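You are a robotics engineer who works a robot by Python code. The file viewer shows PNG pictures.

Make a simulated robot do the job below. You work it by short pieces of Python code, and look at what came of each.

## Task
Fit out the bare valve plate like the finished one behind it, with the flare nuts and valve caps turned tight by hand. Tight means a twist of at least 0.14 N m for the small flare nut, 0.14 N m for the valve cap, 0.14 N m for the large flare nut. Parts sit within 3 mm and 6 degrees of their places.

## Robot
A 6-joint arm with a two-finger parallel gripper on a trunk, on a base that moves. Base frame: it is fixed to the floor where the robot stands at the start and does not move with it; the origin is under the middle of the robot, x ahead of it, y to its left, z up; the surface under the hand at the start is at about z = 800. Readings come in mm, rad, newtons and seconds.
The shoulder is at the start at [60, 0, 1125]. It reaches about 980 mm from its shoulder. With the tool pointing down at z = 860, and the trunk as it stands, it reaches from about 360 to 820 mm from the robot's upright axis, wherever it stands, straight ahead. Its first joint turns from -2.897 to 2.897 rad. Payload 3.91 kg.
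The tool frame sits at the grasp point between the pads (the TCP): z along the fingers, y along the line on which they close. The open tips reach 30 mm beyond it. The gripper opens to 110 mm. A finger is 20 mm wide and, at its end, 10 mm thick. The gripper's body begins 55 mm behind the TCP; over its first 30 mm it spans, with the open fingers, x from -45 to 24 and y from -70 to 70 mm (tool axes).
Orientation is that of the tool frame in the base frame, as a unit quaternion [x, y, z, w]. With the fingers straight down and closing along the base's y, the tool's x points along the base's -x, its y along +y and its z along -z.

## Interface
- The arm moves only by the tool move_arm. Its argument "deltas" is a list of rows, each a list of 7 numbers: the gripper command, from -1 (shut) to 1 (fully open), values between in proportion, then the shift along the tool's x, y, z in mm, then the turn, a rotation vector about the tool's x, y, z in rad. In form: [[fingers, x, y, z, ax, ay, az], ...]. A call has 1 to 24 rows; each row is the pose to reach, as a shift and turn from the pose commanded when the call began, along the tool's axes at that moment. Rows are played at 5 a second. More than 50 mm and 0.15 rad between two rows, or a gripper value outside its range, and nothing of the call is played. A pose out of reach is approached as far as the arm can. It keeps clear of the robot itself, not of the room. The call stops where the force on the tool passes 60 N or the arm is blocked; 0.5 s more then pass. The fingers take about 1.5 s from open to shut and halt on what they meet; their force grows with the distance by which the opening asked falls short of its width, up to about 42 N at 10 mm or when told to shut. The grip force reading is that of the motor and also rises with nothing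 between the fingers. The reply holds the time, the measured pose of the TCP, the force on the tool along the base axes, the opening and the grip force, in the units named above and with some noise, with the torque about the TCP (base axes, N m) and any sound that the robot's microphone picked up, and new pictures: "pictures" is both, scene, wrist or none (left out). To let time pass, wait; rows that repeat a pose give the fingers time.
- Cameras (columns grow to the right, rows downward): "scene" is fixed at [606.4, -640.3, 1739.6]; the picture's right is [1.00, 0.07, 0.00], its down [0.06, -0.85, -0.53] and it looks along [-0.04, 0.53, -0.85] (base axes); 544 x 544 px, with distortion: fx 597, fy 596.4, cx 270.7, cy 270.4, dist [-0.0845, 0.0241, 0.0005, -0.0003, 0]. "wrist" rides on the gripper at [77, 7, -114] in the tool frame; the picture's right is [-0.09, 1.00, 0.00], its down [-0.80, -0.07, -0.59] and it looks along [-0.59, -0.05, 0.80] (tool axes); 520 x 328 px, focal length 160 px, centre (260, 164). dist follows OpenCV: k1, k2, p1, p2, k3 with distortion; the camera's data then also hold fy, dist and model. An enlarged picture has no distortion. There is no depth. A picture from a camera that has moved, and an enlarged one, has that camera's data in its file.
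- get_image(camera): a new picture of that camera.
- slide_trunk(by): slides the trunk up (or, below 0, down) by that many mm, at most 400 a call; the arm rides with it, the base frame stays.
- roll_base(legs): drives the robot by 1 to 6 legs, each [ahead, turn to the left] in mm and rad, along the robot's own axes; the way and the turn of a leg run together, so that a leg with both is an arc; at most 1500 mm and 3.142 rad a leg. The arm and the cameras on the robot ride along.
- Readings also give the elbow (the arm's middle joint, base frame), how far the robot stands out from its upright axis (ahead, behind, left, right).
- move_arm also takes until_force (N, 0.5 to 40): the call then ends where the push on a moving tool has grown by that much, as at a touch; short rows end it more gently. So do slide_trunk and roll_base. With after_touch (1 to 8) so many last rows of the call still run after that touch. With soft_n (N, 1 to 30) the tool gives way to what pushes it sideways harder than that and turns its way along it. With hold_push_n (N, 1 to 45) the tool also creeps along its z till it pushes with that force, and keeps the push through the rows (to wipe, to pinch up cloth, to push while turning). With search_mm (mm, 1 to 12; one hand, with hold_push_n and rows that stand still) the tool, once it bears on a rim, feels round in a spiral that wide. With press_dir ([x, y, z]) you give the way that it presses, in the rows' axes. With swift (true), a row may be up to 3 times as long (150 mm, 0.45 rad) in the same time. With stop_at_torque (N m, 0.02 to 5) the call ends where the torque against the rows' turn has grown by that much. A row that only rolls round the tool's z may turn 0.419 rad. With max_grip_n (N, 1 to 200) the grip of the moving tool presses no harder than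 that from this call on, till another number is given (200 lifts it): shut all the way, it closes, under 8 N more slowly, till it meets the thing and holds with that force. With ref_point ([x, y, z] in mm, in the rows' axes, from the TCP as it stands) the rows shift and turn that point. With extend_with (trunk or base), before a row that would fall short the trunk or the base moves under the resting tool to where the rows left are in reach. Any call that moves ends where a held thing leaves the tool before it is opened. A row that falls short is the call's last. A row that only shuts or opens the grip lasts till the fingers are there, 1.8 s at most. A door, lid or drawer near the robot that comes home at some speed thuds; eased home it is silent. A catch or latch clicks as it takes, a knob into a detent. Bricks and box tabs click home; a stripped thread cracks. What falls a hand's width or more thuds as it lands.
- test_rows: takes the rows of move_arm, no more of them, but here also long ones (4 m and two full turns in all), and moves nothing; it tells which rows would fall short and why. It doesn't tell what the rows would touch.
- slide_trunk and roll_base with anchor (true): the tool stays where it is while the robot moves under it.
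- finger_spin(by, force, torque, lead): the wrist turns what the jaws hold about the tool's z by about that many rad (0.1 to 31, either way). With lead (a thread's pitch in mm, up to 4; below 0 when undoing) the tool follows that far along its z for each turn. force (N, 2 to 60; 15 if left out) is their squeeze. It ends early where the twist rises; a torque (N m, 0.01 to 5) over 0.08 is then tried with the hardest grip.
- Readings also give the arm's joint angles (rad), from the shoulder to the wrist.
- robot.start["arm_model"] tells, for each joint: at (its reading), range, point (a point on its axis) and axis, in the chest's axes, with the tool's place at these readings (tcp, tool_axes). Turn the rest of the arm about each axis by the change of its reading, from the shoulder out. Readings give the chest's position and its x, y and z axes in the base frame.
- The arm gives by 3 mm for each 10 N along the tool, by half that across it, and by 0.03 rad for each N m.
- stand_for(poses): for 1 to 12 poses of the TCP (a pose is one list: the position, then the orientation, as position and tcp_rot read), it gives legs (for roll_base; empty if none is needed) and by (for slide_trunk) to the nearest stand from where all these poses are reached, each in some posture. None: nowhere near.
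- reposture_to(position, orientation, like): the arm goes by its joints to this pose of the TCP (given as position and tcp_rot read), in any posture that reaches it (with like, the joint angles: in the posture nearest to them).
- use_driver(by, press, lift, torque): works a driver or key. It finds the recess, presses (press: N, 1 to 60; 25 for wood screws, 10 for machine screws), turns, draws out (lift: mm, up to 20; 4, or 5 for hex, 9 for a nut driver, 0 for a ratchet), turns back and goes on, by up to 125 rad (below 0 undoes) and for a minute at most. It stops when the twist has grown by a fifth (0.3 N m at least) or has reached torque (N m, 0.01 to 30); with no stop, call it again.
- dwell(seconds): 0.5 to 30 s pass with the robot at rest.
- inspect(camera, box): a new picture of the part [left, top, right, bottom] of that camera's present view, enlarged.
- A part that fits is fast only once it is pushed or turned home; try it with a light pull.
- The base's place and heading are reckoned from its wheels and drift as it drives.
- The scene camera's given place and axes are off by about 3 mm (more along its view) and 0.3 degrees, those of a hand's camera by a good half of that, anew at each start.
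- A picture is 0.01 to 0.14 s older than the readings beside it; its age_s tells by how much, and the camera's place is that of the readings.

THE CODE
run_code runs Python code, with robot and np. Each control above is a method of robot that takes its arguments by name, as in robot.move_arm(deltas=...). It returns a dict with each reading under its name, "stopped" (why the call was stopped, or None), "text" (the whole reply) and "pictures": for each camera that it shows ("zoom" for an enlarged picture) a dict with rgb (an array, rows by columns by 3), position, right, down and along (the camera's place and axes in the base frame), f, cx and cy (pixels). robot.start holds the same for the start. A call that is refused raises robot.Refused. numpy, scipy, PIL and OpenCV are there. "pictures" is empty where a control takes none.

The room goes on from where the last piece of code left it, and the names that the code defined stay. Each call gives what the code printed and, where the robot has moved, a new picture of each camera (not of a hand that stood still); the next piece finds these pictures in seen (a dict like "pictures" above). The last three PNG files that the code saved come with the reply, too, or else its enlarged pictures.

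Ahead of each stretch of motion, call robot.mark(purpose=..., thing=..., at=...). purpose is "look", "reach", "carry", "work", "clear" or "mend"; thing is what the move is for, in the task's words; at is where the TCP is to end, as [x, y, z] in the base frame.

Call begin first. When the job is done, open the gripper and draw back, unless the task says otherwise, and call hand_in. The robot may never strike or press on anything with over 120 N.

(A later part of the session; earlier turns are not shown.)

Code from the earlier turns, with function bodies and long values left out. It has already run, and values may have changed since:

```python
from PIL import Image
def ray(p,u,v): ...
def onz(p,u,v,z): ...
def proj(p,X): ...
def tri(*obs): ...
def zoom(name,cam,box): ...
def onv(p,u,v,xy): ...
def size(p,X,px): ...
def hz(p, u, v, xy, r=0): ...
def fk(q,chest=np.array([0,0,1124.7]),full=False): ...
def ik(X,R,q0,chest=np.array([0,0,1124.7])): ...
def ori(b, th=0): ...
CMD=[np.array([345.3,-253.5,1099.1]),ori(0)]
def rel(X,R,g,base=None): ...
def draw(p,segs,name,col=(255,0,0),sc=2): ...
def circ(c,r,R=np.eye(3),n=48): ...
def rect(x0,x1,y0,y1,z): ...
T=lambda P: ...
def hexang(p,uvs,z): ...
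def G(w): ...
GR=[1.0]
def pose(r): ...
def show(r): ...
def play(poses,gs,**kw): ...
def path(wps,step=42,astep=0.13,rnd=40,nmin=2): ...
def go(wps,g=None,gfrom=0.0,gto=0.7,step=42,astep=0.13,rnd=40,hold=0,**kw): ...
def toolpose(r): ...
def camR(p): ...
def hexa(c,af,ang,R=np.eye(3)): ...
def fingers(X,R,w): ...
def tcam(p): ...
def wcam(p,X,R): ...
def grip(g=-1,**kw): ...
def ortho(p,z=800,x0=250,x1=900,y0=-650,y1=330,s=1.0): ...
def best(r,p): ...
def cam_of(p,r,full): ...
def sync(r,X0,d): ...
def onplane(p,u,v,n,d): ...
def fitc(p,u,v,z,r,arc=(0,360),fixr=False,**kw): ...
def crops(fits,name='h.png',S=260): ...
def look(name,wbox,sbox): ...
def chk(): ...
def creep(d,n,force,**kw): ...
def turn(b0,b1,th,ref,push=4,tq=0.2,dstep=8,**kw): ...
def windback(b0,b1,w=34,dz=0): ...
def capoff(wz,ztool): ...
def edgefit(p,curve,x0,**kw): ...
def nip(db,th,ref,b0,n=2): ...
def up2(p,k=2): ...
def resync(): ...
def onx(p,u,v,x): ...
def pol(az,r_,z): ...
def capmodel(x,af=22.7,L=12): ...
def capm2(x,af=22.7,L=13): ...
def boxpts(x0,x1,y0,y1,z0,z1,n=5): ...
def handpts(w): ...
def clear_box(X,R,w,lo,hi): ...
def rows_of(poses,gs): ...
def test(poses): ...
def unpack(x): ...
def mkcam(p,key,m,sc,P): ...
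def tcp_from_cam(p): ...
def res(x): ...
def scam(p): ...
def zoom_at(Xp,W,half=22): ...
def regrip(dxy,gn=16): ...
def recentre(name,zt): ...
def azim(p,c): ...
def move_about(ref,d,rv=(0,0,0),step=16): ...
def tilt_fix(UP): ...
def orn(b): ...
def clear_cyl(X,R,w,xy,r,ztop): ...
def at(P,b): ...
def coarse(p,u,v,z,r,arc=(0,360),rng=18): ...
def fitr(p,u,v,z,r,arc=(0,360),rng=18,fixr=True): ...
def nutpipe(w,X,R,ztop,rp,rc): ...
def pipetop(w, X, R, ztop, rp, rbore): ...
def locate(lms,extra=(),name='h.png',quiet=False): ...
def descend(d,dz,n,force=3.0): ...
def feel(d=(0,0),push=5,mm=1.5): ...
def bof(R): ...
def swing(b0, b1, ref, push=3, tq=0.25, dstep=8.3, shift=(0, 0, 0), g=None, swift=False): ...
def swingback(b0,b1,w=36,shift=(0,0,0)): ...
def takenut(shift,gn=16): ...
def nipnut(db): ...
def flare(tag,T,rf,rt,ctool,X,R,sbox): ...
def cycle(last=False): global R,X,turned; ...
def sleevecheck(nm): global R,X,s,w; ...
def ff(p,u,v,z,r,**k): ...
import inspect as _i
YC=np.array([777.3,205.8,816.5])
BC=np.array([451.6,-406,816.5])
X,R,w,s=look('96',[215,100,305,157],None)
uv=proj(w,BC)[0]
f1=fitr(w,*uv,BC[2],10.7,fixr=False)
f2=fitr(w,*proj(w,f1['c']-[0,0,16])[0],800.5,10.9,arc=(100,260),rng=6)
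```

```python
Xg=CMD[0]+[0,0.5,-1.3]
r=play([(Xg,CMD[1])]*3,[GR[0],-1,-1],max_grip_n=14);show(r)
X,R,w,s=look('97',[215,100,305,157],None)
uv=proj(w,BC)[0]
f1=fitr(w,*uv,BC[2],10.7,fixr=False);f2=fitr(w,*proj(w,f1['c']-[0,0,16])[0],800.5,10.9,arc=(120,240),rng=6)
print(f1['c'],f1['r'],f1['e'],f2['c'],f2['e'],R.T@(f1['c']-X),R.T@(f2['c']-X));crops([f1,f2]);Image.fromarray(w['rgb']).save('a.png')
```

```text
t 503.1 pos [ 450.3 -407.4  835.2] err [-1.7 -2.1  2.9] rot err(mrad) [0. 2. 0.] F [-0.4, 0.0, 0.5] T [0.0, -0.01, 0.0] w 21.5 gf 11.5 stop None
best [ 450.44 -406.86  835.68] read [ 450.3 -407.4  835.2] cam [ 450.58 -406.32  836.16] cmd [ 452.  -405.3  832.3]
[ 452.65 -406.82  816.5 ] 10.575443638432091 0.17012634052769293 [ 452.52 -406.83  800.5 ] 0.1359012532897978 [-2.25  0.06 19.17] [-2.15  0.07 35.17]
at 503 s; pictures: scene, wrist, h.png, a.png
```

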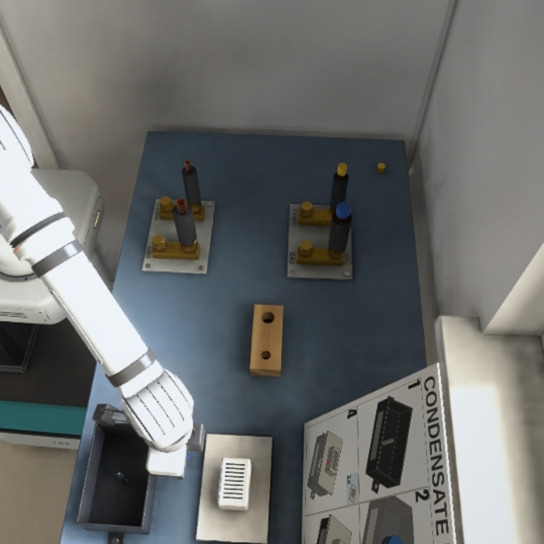

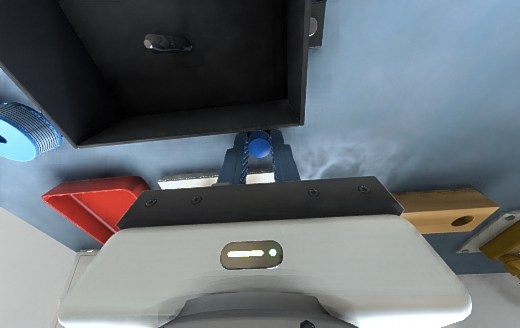

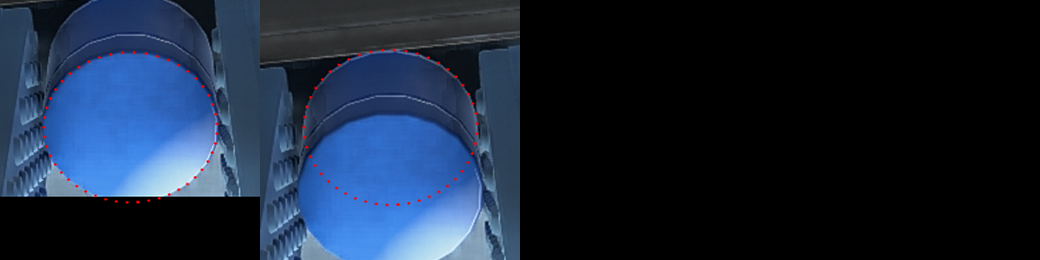

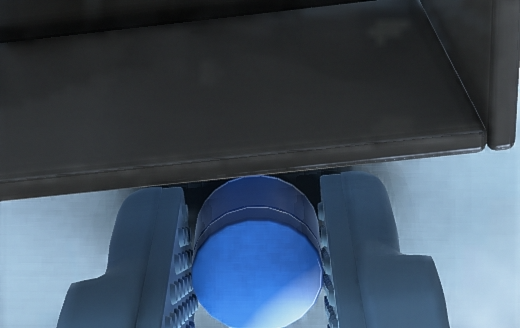

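```python
CB=np.array([-2.15,0.07,35.2]);CTOP=np.array([-2.25,0.06,19.2])
robot.mark(purpose='carry',thing='blue end cap',at=[411.6,-31,984])
r=go([([452,-405,905],ori(0)),([420,-110,1018],ori(0)),([411.6,-31,1009],ori(0))],step=40,rnd=45,hold=1)
X,R,w,s=look('98',[215,95,305,165],[155,175,205,225])
```

```text
t 506.1 pos [ 414.8  -31.3 1007.8] err [ 3.2 -0.3 -1.2] rot err(mrad) [-4.  2. -2.] F [-0.9, 1.1, 0.7] T [-0.02, -0.02, 0.0] w 21.5 gf 11.6 stop None
best [ 414.7   -31.61 1008.41] read [ 414.8  -31.3 1007.8] cam [ 414.6   -31.92 1009.02] cmd [ 411.6  -31.  1009. ]
at 506 s; pictures: scene, wrist, 748_zoom.png, 749_zoom.png
```

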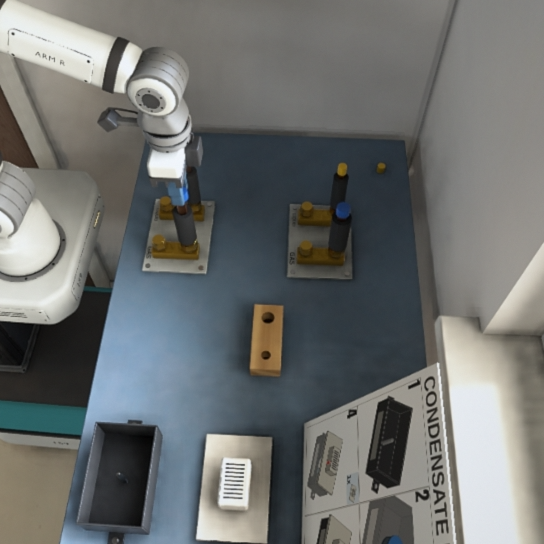

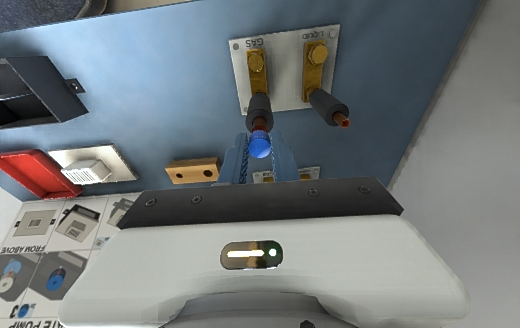

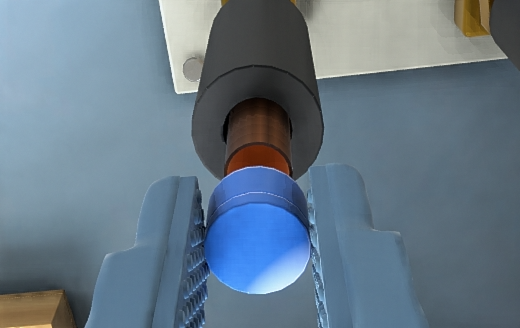

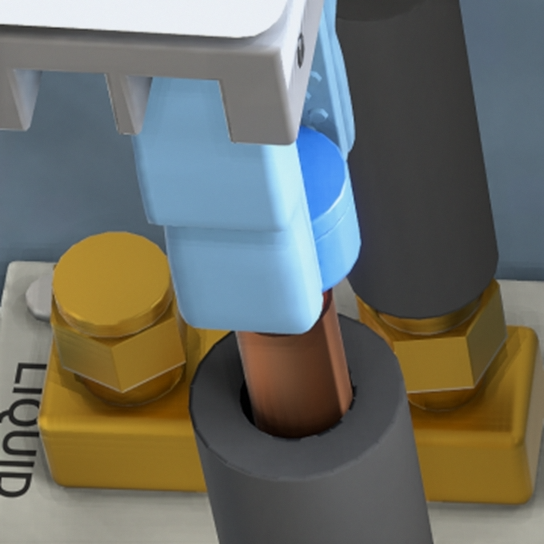

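```python
def capcheck(P,rp,rc,CB,CTOP,pipe_arc=(110,250),show_=True):
    global s
    ss=scam(s) if 'rgb' in s else s
    ct=X+R@CTOP;cb=X+R@CB
    f1=fitr(w,*proj(w,ct)[0],ct[2],rc-0.3,rng=6,fixr=False)
    f2=fitr(w,*proj(w,cb)[0],cb[2],rc,arc=(120,240),rng=6)
    print('cap top',f1['c'],round(f1['r'],2),R.T@(f1['c']-X),'bot',f2['c'],R.T@(f2['c']-X))
    fp=fitr(w,*proj(w,P)[0],P[2],rp,arc=pipe_arc,rng=5);print('pipe w',fp['c'],round(fp['e'],2))
    f3=fitr(ss,*proj(ss,f2['c'])[0],cb[2],rc,arc=(-45,15),rng=10);print('cap scene',f3['c'],round(f3['e'],2))
    draw(w,[circ(f1['c'],f1['r']),circ(f2['c'],rc),circ(fp['c'],rp),circ(fp['c']-[0,0,24.5],rp)],'b.png')
    draw(ss,[circ(f2['c'],rc),circ(f1['c'],rc),circ(P,rp),circ(P-[0,0,24.5],rp)],'a.png')
    print('offset pipe-cap (wrist)',fp['c']-f2['c'])
    return fp['c']-f2['c']
GP=np.array([413.8,-31,961.])
d=capcheck(GP,7.9,10.9,CB,CTOP)
```

```text
cap top [417.04 -31.73 989.21] 10.59 [-2.37 -0.   19.2 ] bot [416.86 -31.72 973.21] [-2.21  0.1  35.2 ]
pipe w [414.34 -31.91 961.  ] 0.25
cap scene [416.52 -30.69 973.21] 0.16
offset pipe-cap (wrist) [ -2.52  -0.19 -12.21]
at 506 s; pictures: b.png, a.png
```

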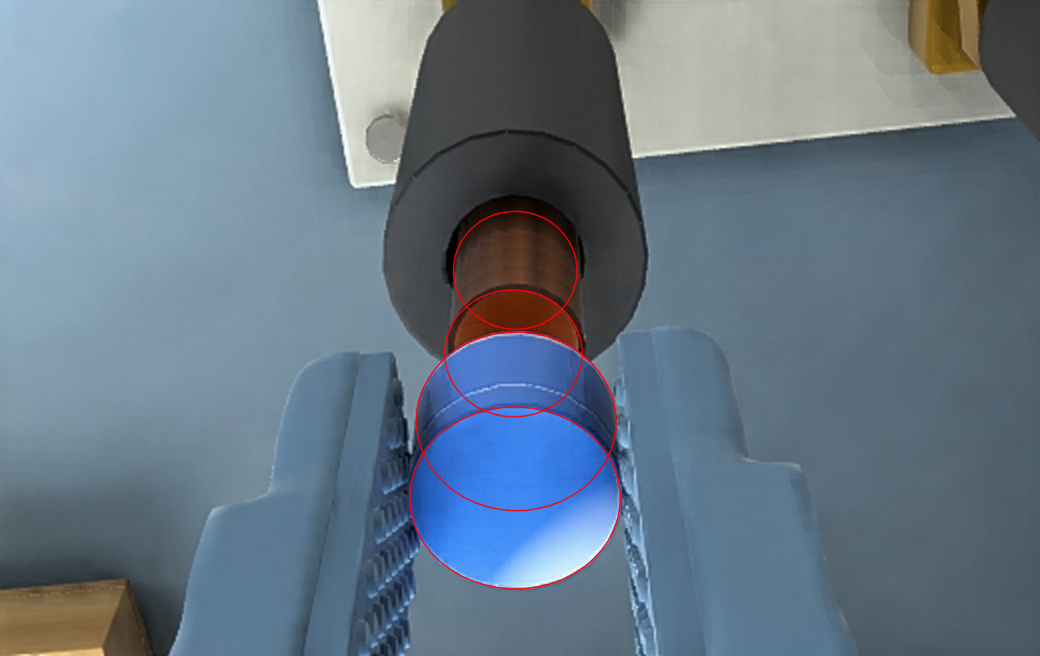

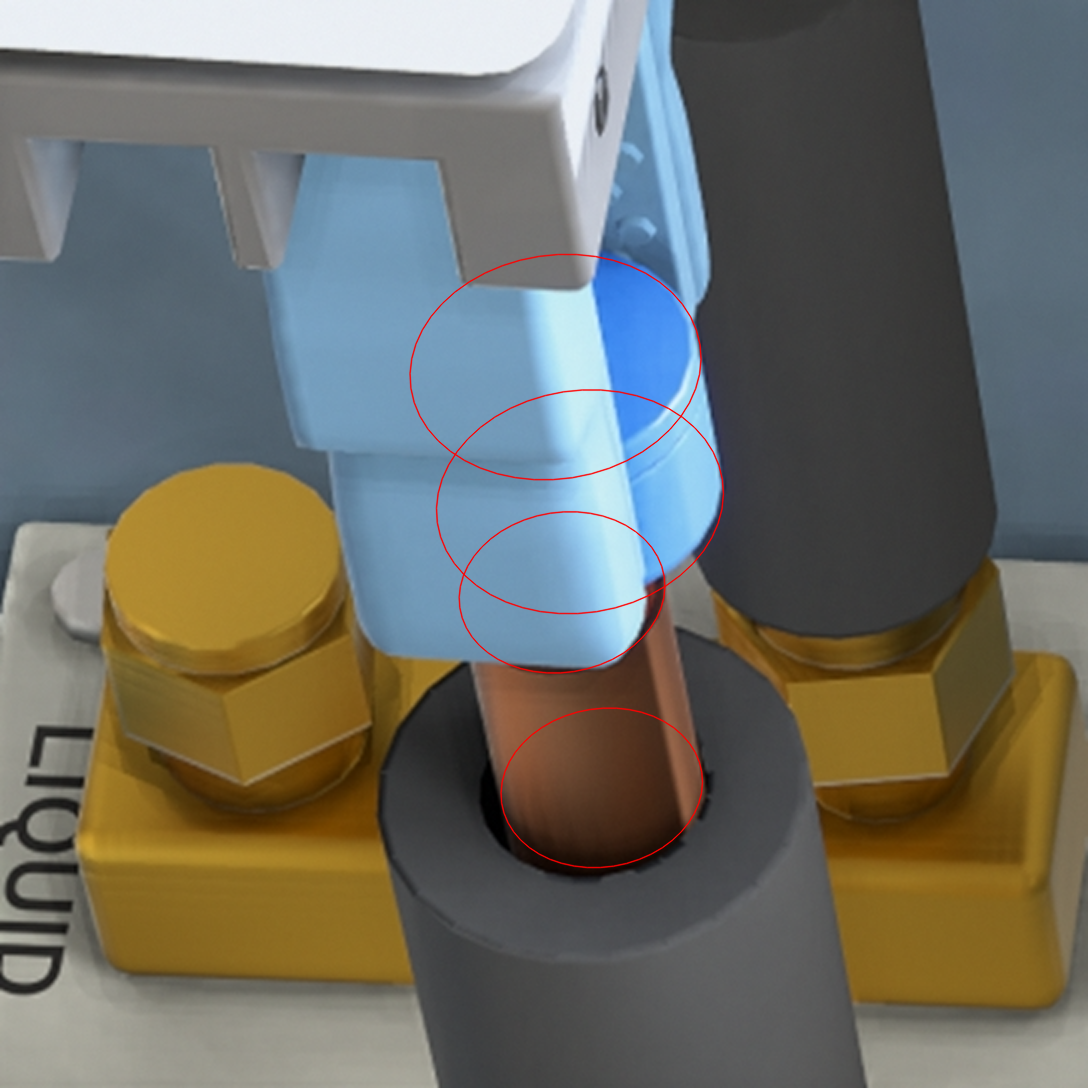

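```python
r=go([(CMD[0]+[-1.0,0,-10],CMD[1])],step=8,hold=1)
X,R,w,s=look('99',[225,105,295,160],[155,175,205,225])
d=capcheck(GP,7.9,10.9,CB,CTOP)
```

```text
t 507.0 pos [ 411.9  -31.8 1000. ] err [ 1.3 -0.8  1. ] rot err(mrad) [-2.  4. -2.] F [-0.3, 0.6, 0.0] T [0.02, 0.02, 0.01] w 21.5 gf 11.5 stop None
best [412.64 -31.27 999.9 ] read [ 411.9  -31.8 1000. ] cam [413.38 -30.73 999.79] cmd [410.6 -31.  999. ]
cap top [414.96 -31.23 980.69] 10.57 [-2.38  0.05 19.2 ] bot [414.79 -31.23 964.69] [-2.25  0.07 35.2 ]
pipe w [413.28 -31.21 961.  ] 0.57
cap scene [413.77 -30.74 964.69] 0.11
offset pipe-cap (wrist) [-1.51  0.02 -3.69]
at 507 s; pictures: scene, wrist, b.png, a.png
```

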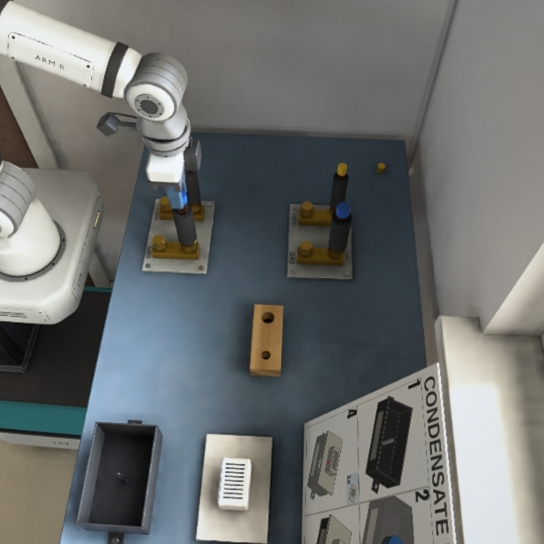

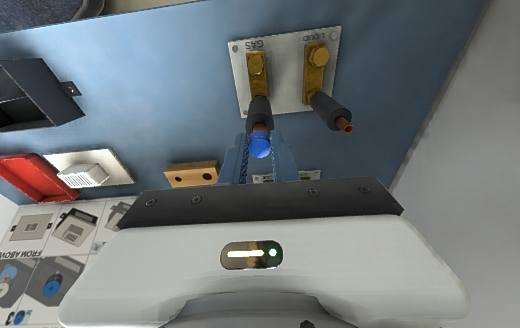

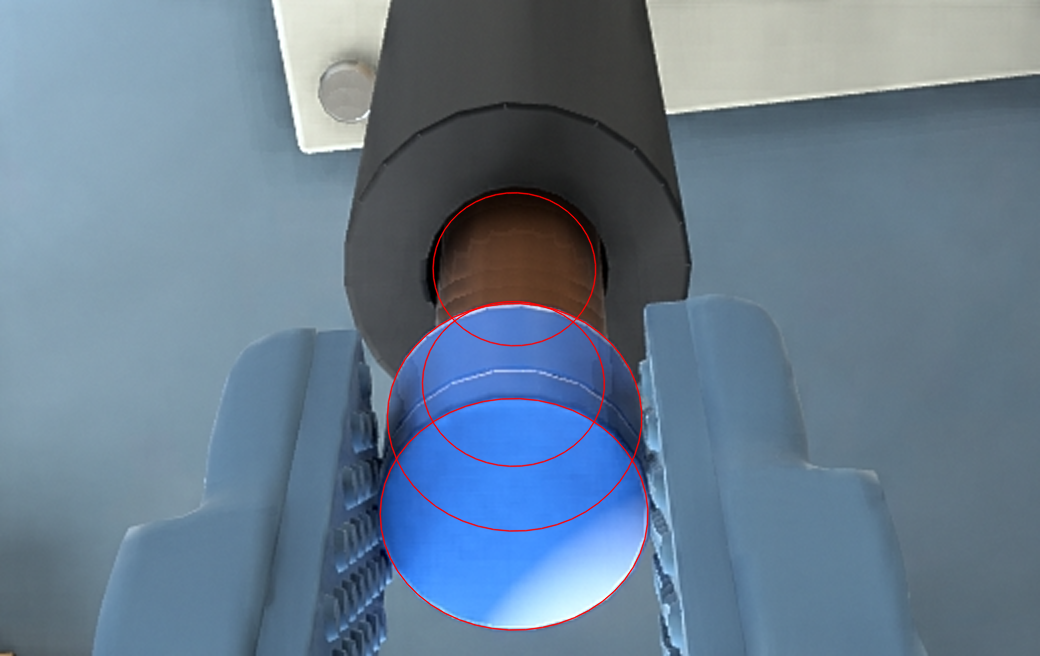

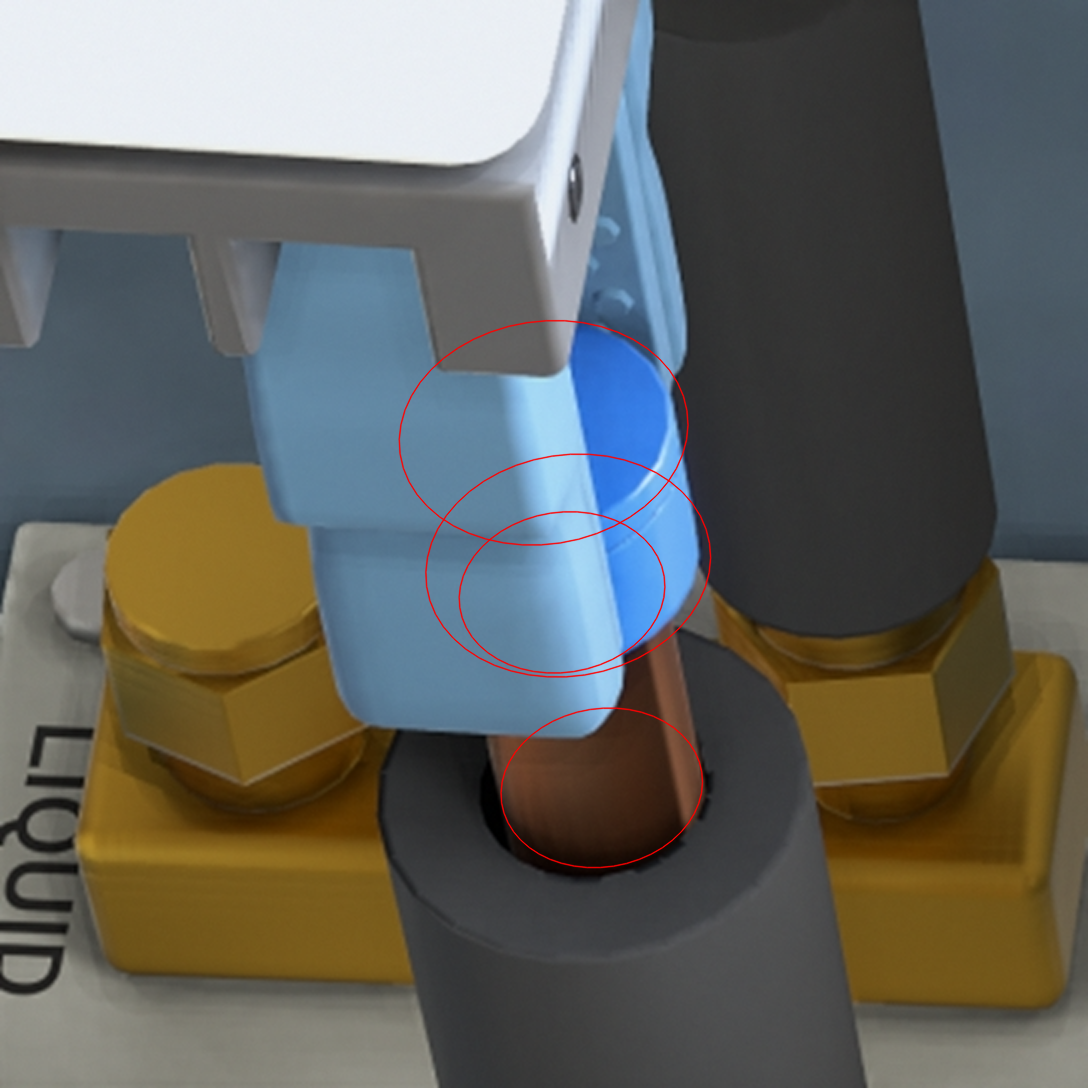

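```python
r=descend((0.3,0.5),16,14,force=3.0)
print([l for l in r['text'].split('\n') if 'sound' in l])
X,R,w,s=look('100',[225,105,295,160],[155,175,205,225])
d=capcheck(GP,7.9,10.9,CB,CTOP)
```

```text
t 510.1 pos [408.9 -31.6 983.9] err [-2.  -1.1  0.9] rot err(mrad) [-2.  6.  0.] F [0.3, 0.4, 1.2] T [-0.02, -0.02, -0.01] w 21.5 gf 12.0 stop None
[]
best [409.68 -31.89 983.95] read [408.9 -31.6 983.9] cam [410.46 -32.18 983.99] cmd [410.9 -30.5 983. ]
cap top [411.98 -31.89 964.74] 10.58 [-2.35  0.04 19.2 ] bot [411.82 -31.88 948.74] [-2.24  0.07 35.2 ]
pipe w [412.46 -29.73 961.  ] 0.19
cap scene [412.72 -31.51 948.74] 0.12
offset pipe-cap (wrist) [ 0.64  2.15 12.26]
at 510 s; pictures: scene, wrist, b.png, a.png
```

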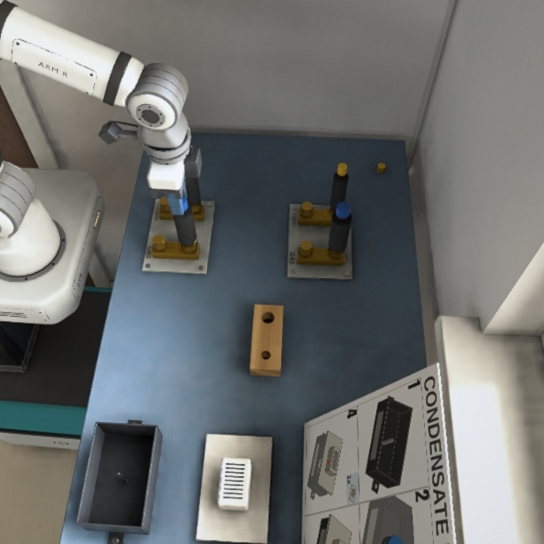

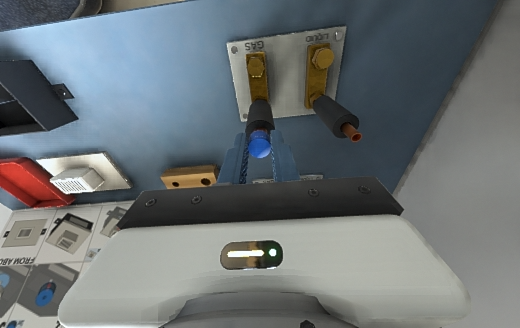

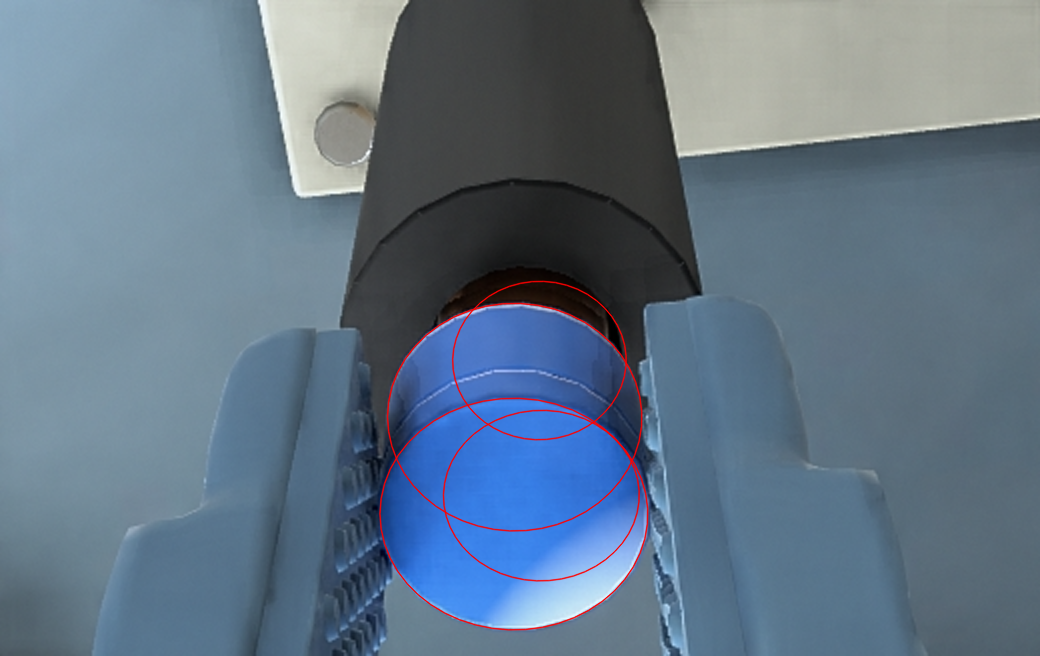

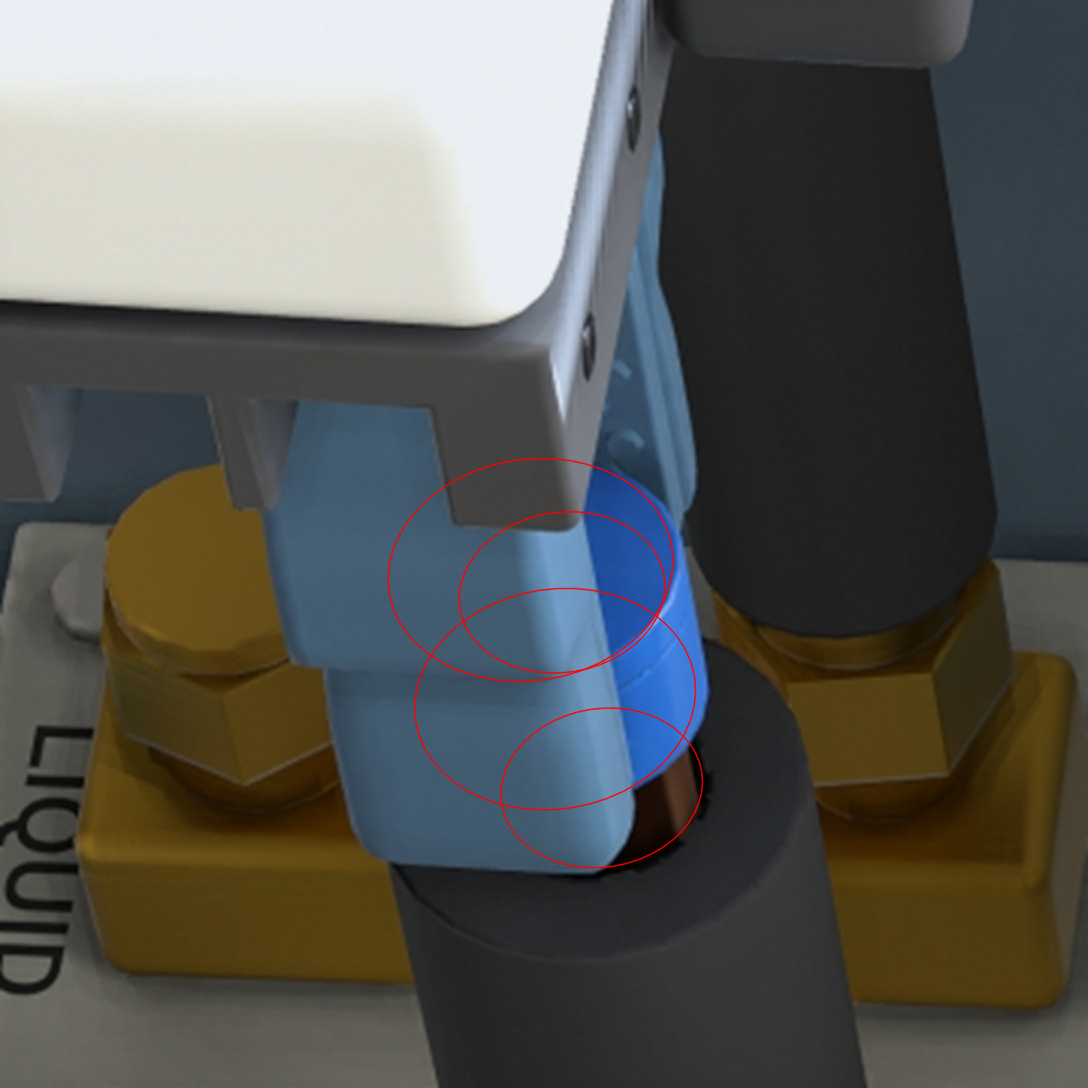

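```python
robot.mark(purpose='work',thing='blue end cap',at=[411.5,-31,983.5])
r=descend((0.8,0.6),6,8,force=10.0)
print(r['text'][:420]);print([l for l in r['text'].split('\n') if 'sound' in l])
X,R,w,s=look('101',[225,105,295,160],[155,175,205,225])
d=capcheck(GP,7.9,10.9,CB,CTOP)
```

```text
t 512.5 pos [410.7 -31.  982.6] err [-1.  -1.1  0. ] rot err(mrad) [-2. -4.  0.] F [0.5, 0.1, 0.6] T [-0.06, -0.05, -0.01] w 21.5 gf 11.3 stop stopped in row 8: the force on the tool changed by as much as was asked; the commanded pose now lies on the row's line, as far along as the tool got
time_s: 512.5
position: [410.7, -31.0, 982.6]
tcp_rot: [0.0, 1.0, -0.001, 0.002]
wrist_force: [0.5, 0.1, 0.6]
ft_torque: [-0.06, -0.05, -0.01]
grip_width: 21.5
grip_force: 11.3
joint angles: [0.087, -0.098, 0.0, 2.094, -0.003, 1.14, -0.084]
elbow: [58.6, -0.2, 1305.1]
joints allow a turn about the tool's z of: [2.967, -2.793]
trunk travel left (down, up): [-330.0, 280.0]
robot x, y, heading: [0.0, 1.5, 0.002]
stands 
[]
best [410.68 -31.05 983.04] read [410.7 -31.  982.6] cam [410.65 -31.11 983.48] cmd [411.7 -29.9 982.6]
cap top [413.85 -31.18 963.85] 10.69 [-3.06 -0.05 19.21] bot [413.59 -31.15 947.85] [-2.71  0.04 35.2 ]
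pipe w [412.76 -29.97 961.  ] 0.3
cap scene [412.76 -29.75 947.85] 0.11
offset pipe-cap (wrist) [-0.83  1.18 13.15]
at 512 s; pictures: scene, wrist, b.png, a.png
```

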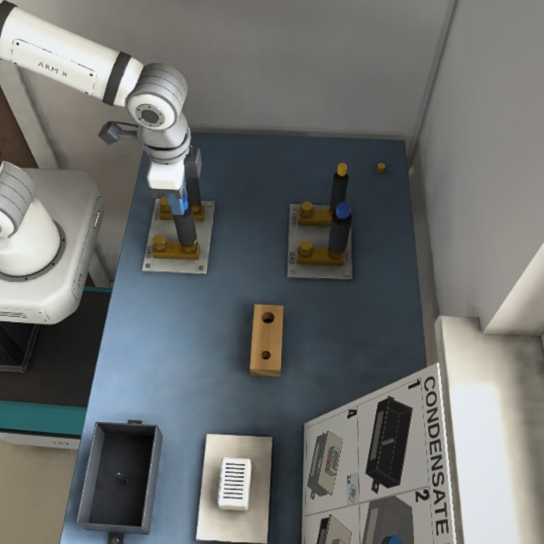

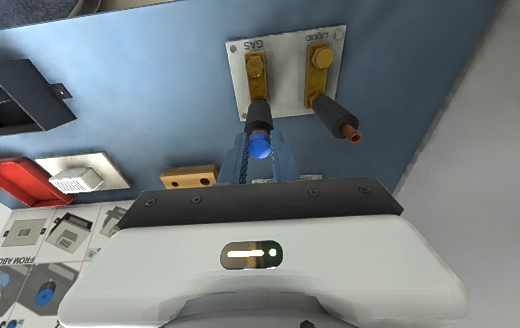

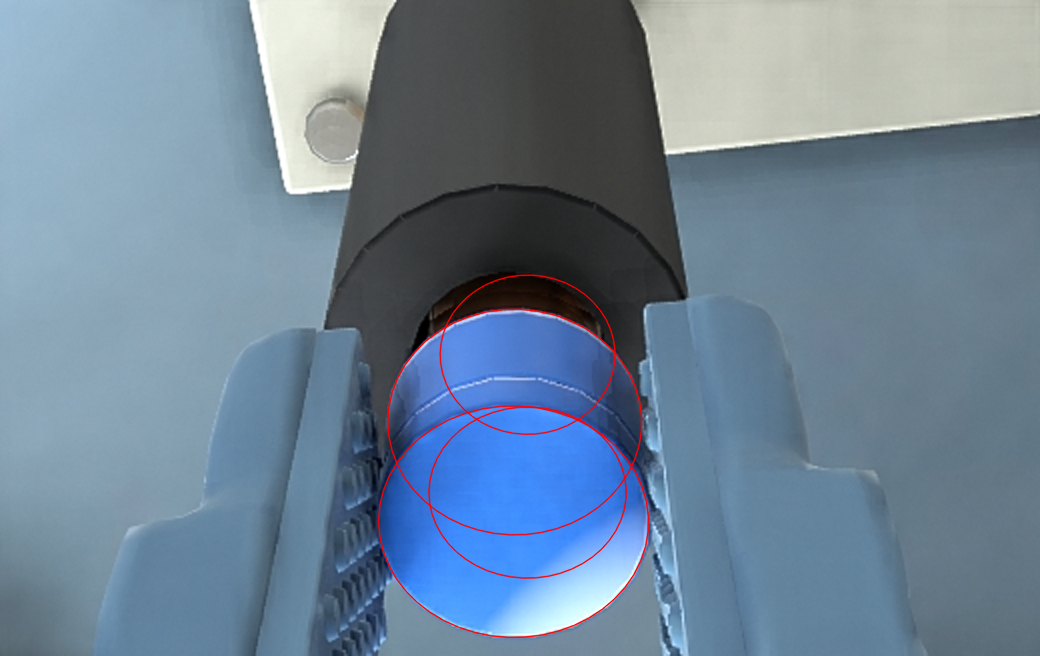

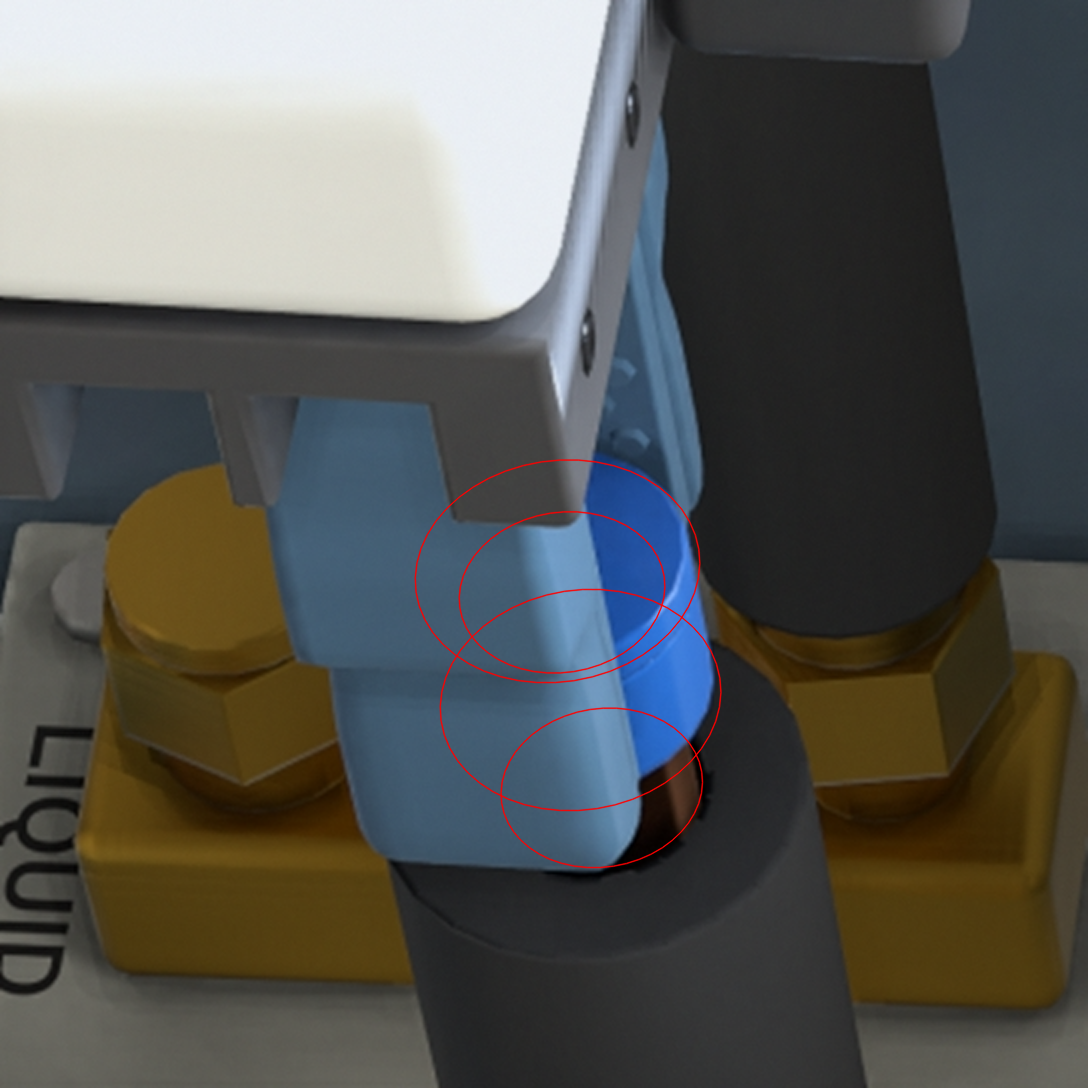

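```python
r=creep([0,0,0.8],4,3.0)
print([l for l in r['text'].split('\n') if 'sound' in l])
X,R,w,s=look('102',[225,105,295,160],[155,175,205,225])
d=capcheck(GP,7.9,10.9,CB,CTOP)
```

```text
t 513.5 pos [410.8 -31.1 982.6] err [-0.9 -1.2  0. ] rot err(mrad) [-2. -2.  0.] F [0.3, 0.1, 0.1] T [-0.01, 0.0, -0.02] w 21.5 gf 11.6 stop stopped in row 3: the force on the tool changed by as much as was asked; the commanded pose now lies on the row's line, as far along as the tool got
went [0. 0. 0.]
[]
best [410.77 -31.15 983.05] read [410.8 -31.1 982.6] cam [410.75 -31.19 983.5 ] cmd [411.7 -29.9 982.6]
cap top [413.92 -31.27 963.86] 10.69 [-3.05 -0.05 19.2 ] bot [413.66 -31.24 947.86] [-2.71  0.04 35.2 ]
pipe w [412.85 -30.04 961.  ] 0.26
cap scene [412.85 -29.8  947.86] 0.13
offset pipe-cap (wrist) [-0.8   1.2  13.14]
at 514 s; pictures: scene, wrist, b.png, a.png
```

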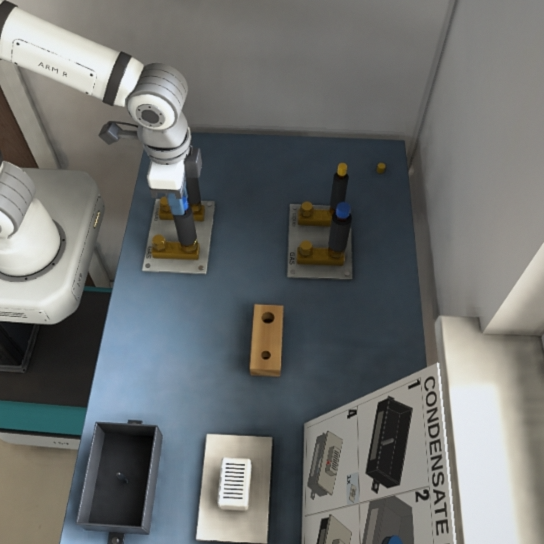

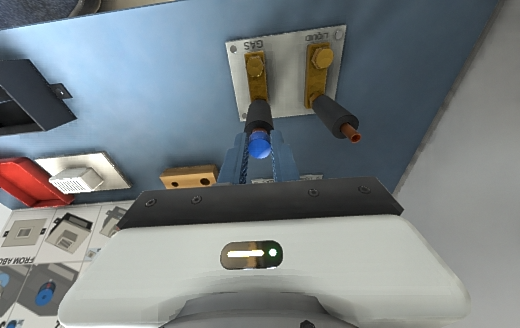

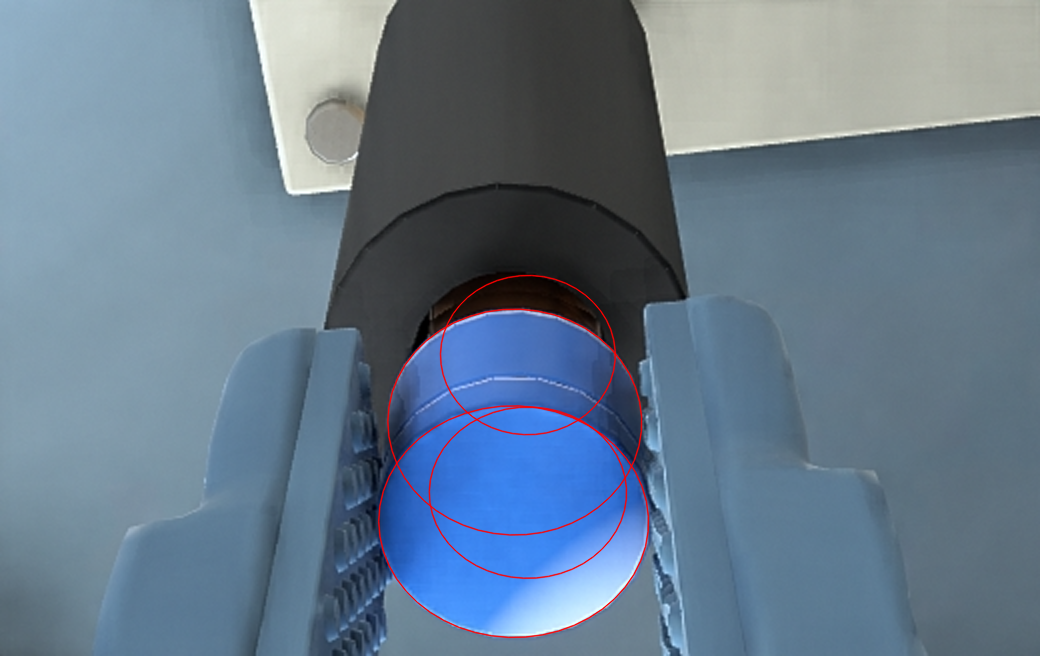

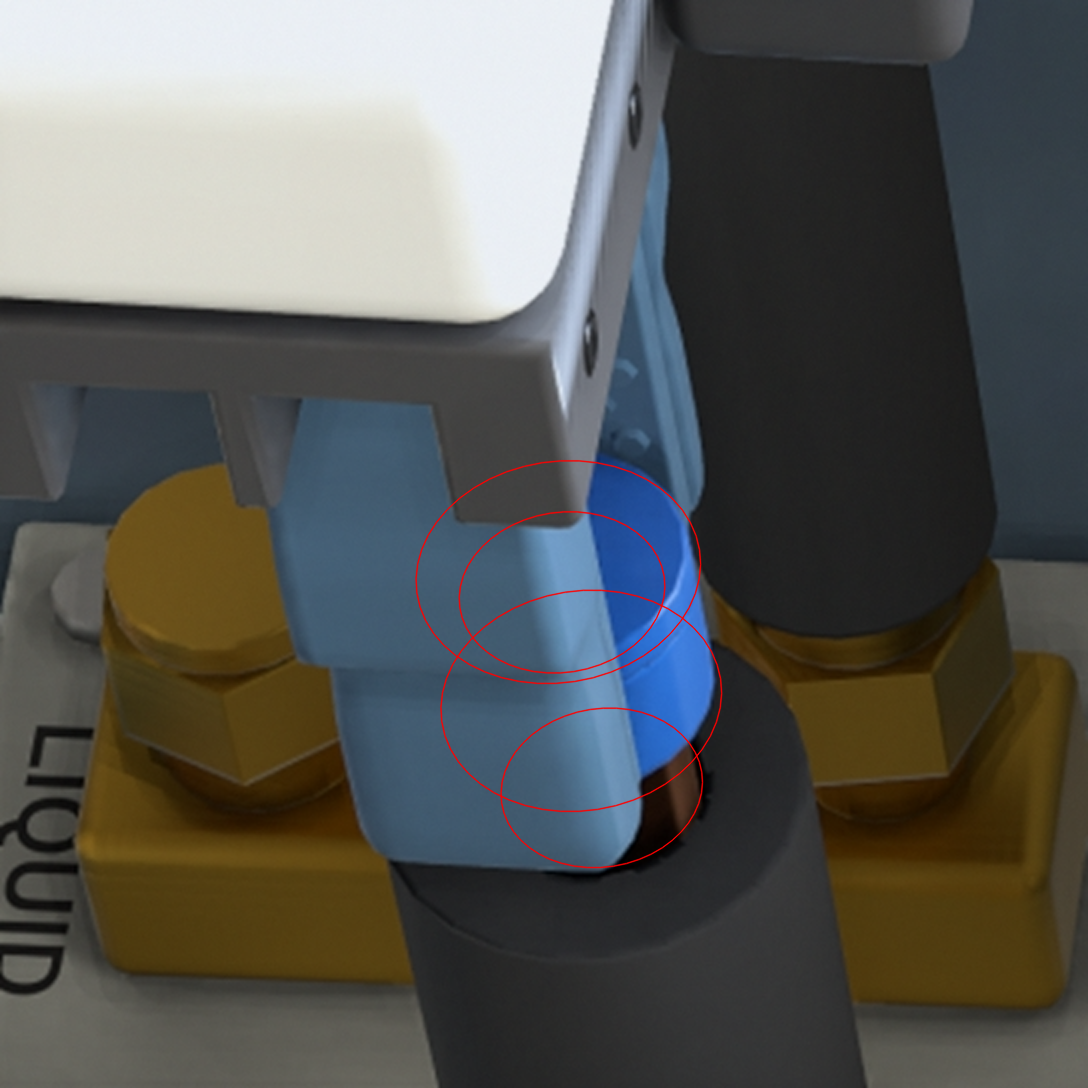

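```python
OB2=[((413.8,-31),11,966),((413.8,-31),17,937),((412,58.7),5,962),((412,58.7),14,937),((684,-26),17,966),((682,64),14,966)]
wps=[([412,-30,1012],ori(0)),([560,90,1010],ori(0)),([740,195,935],ori(0)),([YC[0],YC[1],868],ori(0))]
ps=path(wps,42,0.13,30)
print([round(min(clear_cyl(a,b,34,np.array(o[0]),o[1],o[2]) for o in OB2),0) for a,b in ps])
t_=test([(a,b) for a,b in ps]);print(t_)
if 'every row' in t_:
    robot.mark(purpose='clear',thing='blue end cap',at=[412,-30,1012])
    r=grip(G(36))
    robot.mark(purpose='reach',thing='yellow end cap',at=[777.3,205.8,833])
    r=go(wps,g=G(31),gfrom=0.4,gto=0.8,step=42,rnd=30,hold=1)
    X,R,w,s=look('103',[220,95,300,150],None)
    uv=proj(w,YC)[0]
    f1=fitr(w,*uv,YC[2],7.6,fixr=False);f2=fitr(w,*proj(w,f1['c']-[0,0,16])[0],800.5,7.75,arc=(100,260),rng=6)
    print(f1['c'],f1['r'],f1['e'],f2['c'],f2['e']);crops([f1,f2])
```

```text
[np.float64(11.0), np.float64(18.0), np.float64(47.0), np.float64(80.0), np.float64(109.0), np.float64(91.0), np.float64(61.0), np.float64(39.0), np.float64(39.0), np.float64(55.0), np.float64(63.0), np.float64(78.0), np.float64(91.0), np.float64(97.0)]
every row is in reach
t 514.3 pos [409.2 -31.2 981.6] err [-2.5 -1.3 -1. ] rot err(mrad) [-2. -2. -2.] F [0.2, -0.3, 0.8] T [0.0, 0.01, 0.01] w 36.0 gf 0.0 stop None
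t 518.0 pos [775.3 206.3 868.9] err [-2.   0.5  0.9] rot err(mrad) [ 2.  0. -2.] F [-0.1, 0.3, 0.1] T [-0.04, -0.02, 0.01] w 32.2 gf 0.0 stop None
best [775.57 206.62 870.06] read [775.3 206.3 868.9] cam [775.85 206.95 871.23] cmd [777.3 205.8 868. ]
[776.29 207.31 816.5 ] 7.656600692779779 0.17923712611088127 [776.51 207.27 800.5 ] 0.10775551787419052
at 518 s; pictures: scene, wrist, h.png
```

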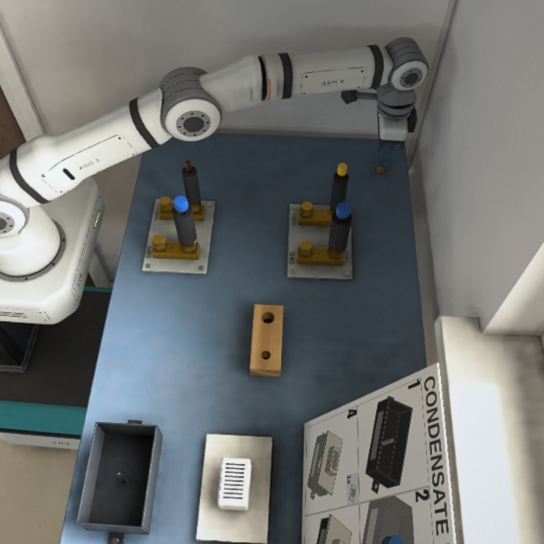

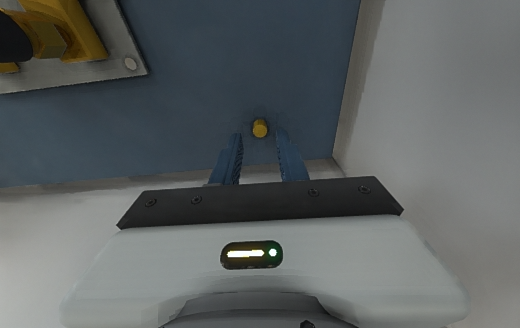

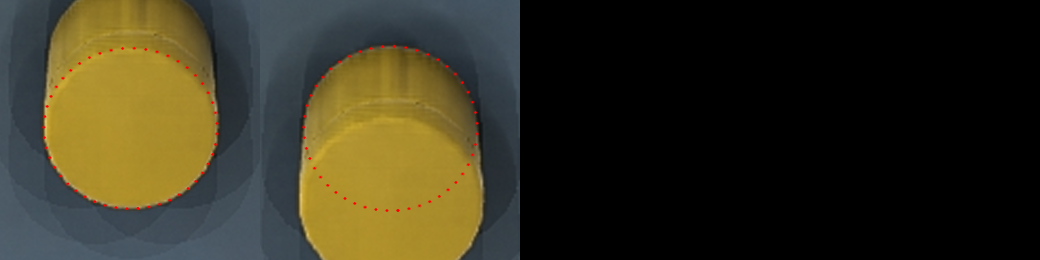

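```python
YC=np.array([776.6,207.0,816.5])
r=go([([777.2,206.5,833.2],ori(0))],g=G(27),step=18,hold=1)
X,R,w,s=look('104',[220,110,300,160],[356,143,406,193])
uv=proj(w,YC)[0]
f1=fitr(w,*uv,YC[2],7.6,fixr=False);f2=fitr(w,*proj(w,f1['c']-[0,0,16])[0],800.5,7.75,arc=(100,260),rng=6)
print(f1['c'],f1['r'],f1['e'],f2['c'],f2['e'],R.T@(f1['c']-X))
```

```text
t 519.7 pos [776.9 205.8 834.8] err [-0.3 -0.7  1.6] rot err(mrad) [ 2.  2. -2.] F [0.0, -0.1, 0.2] T [-0.02, -0.01, -0.04] w 29.0 gf 0.1 stop None
best [776.59 205.6  835.47] read [776.9 205.8 834.8] cam [776.27 205.4  836.15] cmd [777.2 206.5 833.2]
[775.97 208.77 816.5 ] 7.634505456939344 0.17989076772232115 [776.32 208.75 800.5 ] 0.14166689886530442 [ 0.58  3.17 18.98]
at 520 s; pictures: scene, wrist, 779_zoom.png, 780_zoom.png
```

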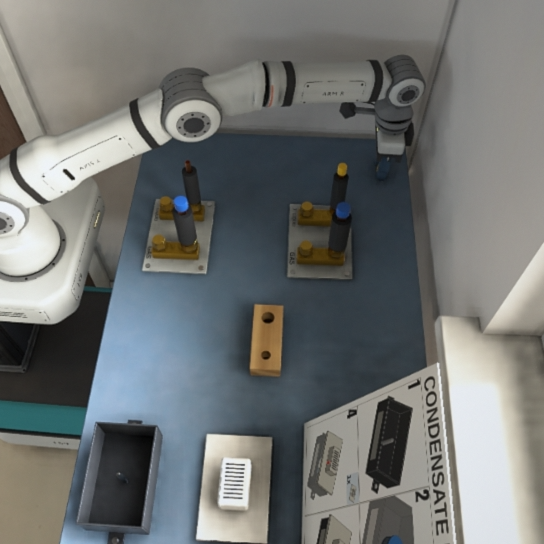

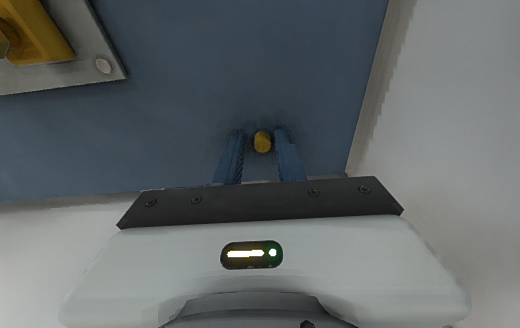

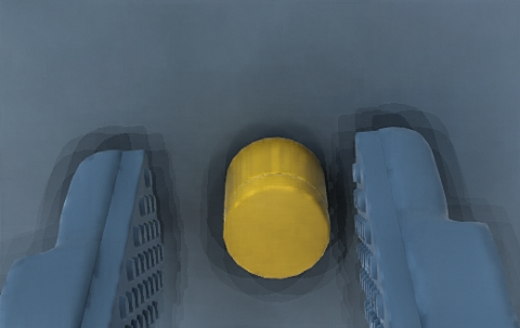

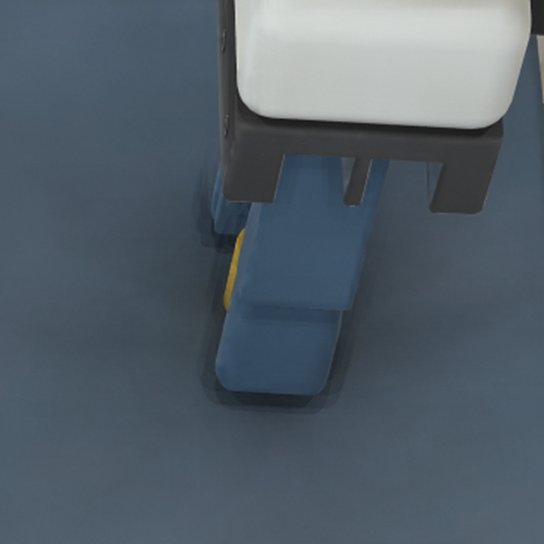

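```python
Xg=CMD[0]+[-0.2,2.8,-0.8]
r=play([(Xg,CMD[1])]*4,[G(26),G(25),-1,-1],max_grip_n=14);show(r)
X,R,w,s=look('105',[220,110,300,160],None)
uv=proj(w,X+R@[0,0,19])[0]
f1=fitr(w,*uv,YC[2],7.6,fixr=False);f2=fitr(w,*proj(w,f1['c']-[0,0,16])[0],800.5,7.75,arc=(120,240),rng=6)
print(f1['c'],f1['r'],f1['e'],f2['c'],f2['e'],R.T@(f1['c']-X),R.T@(f2['c']-X));crops([f1,f2]);Image.fromarray(w['rgb']).save('a.png')
```

```text
t 521.5 pos [776.  208.  834.9] err [-1.  -1.3  2.5] rot err(mrad) [ 0.  4. -2.] F [-0.4, -1.2, 0.3] T [0.0, 0.01, -0.02] w 15.2 gf 11.5 stop None
best [776.21 208.14 834.54] read [776.  208.  834.9] cam [776.42 208.28 834.18] cmd [777.  209.3 832.4]
[775.5  208.26 816.5 ] 7.613306900425826 0.36681973270488877 [775.71 208.35 800.5 ] 0.10947717688784095 [ 0.68  0.11 18.04] [ 0.44  0.2  34.04]
at 522 s; pictures: scene, wrist, h.png, a.png
```

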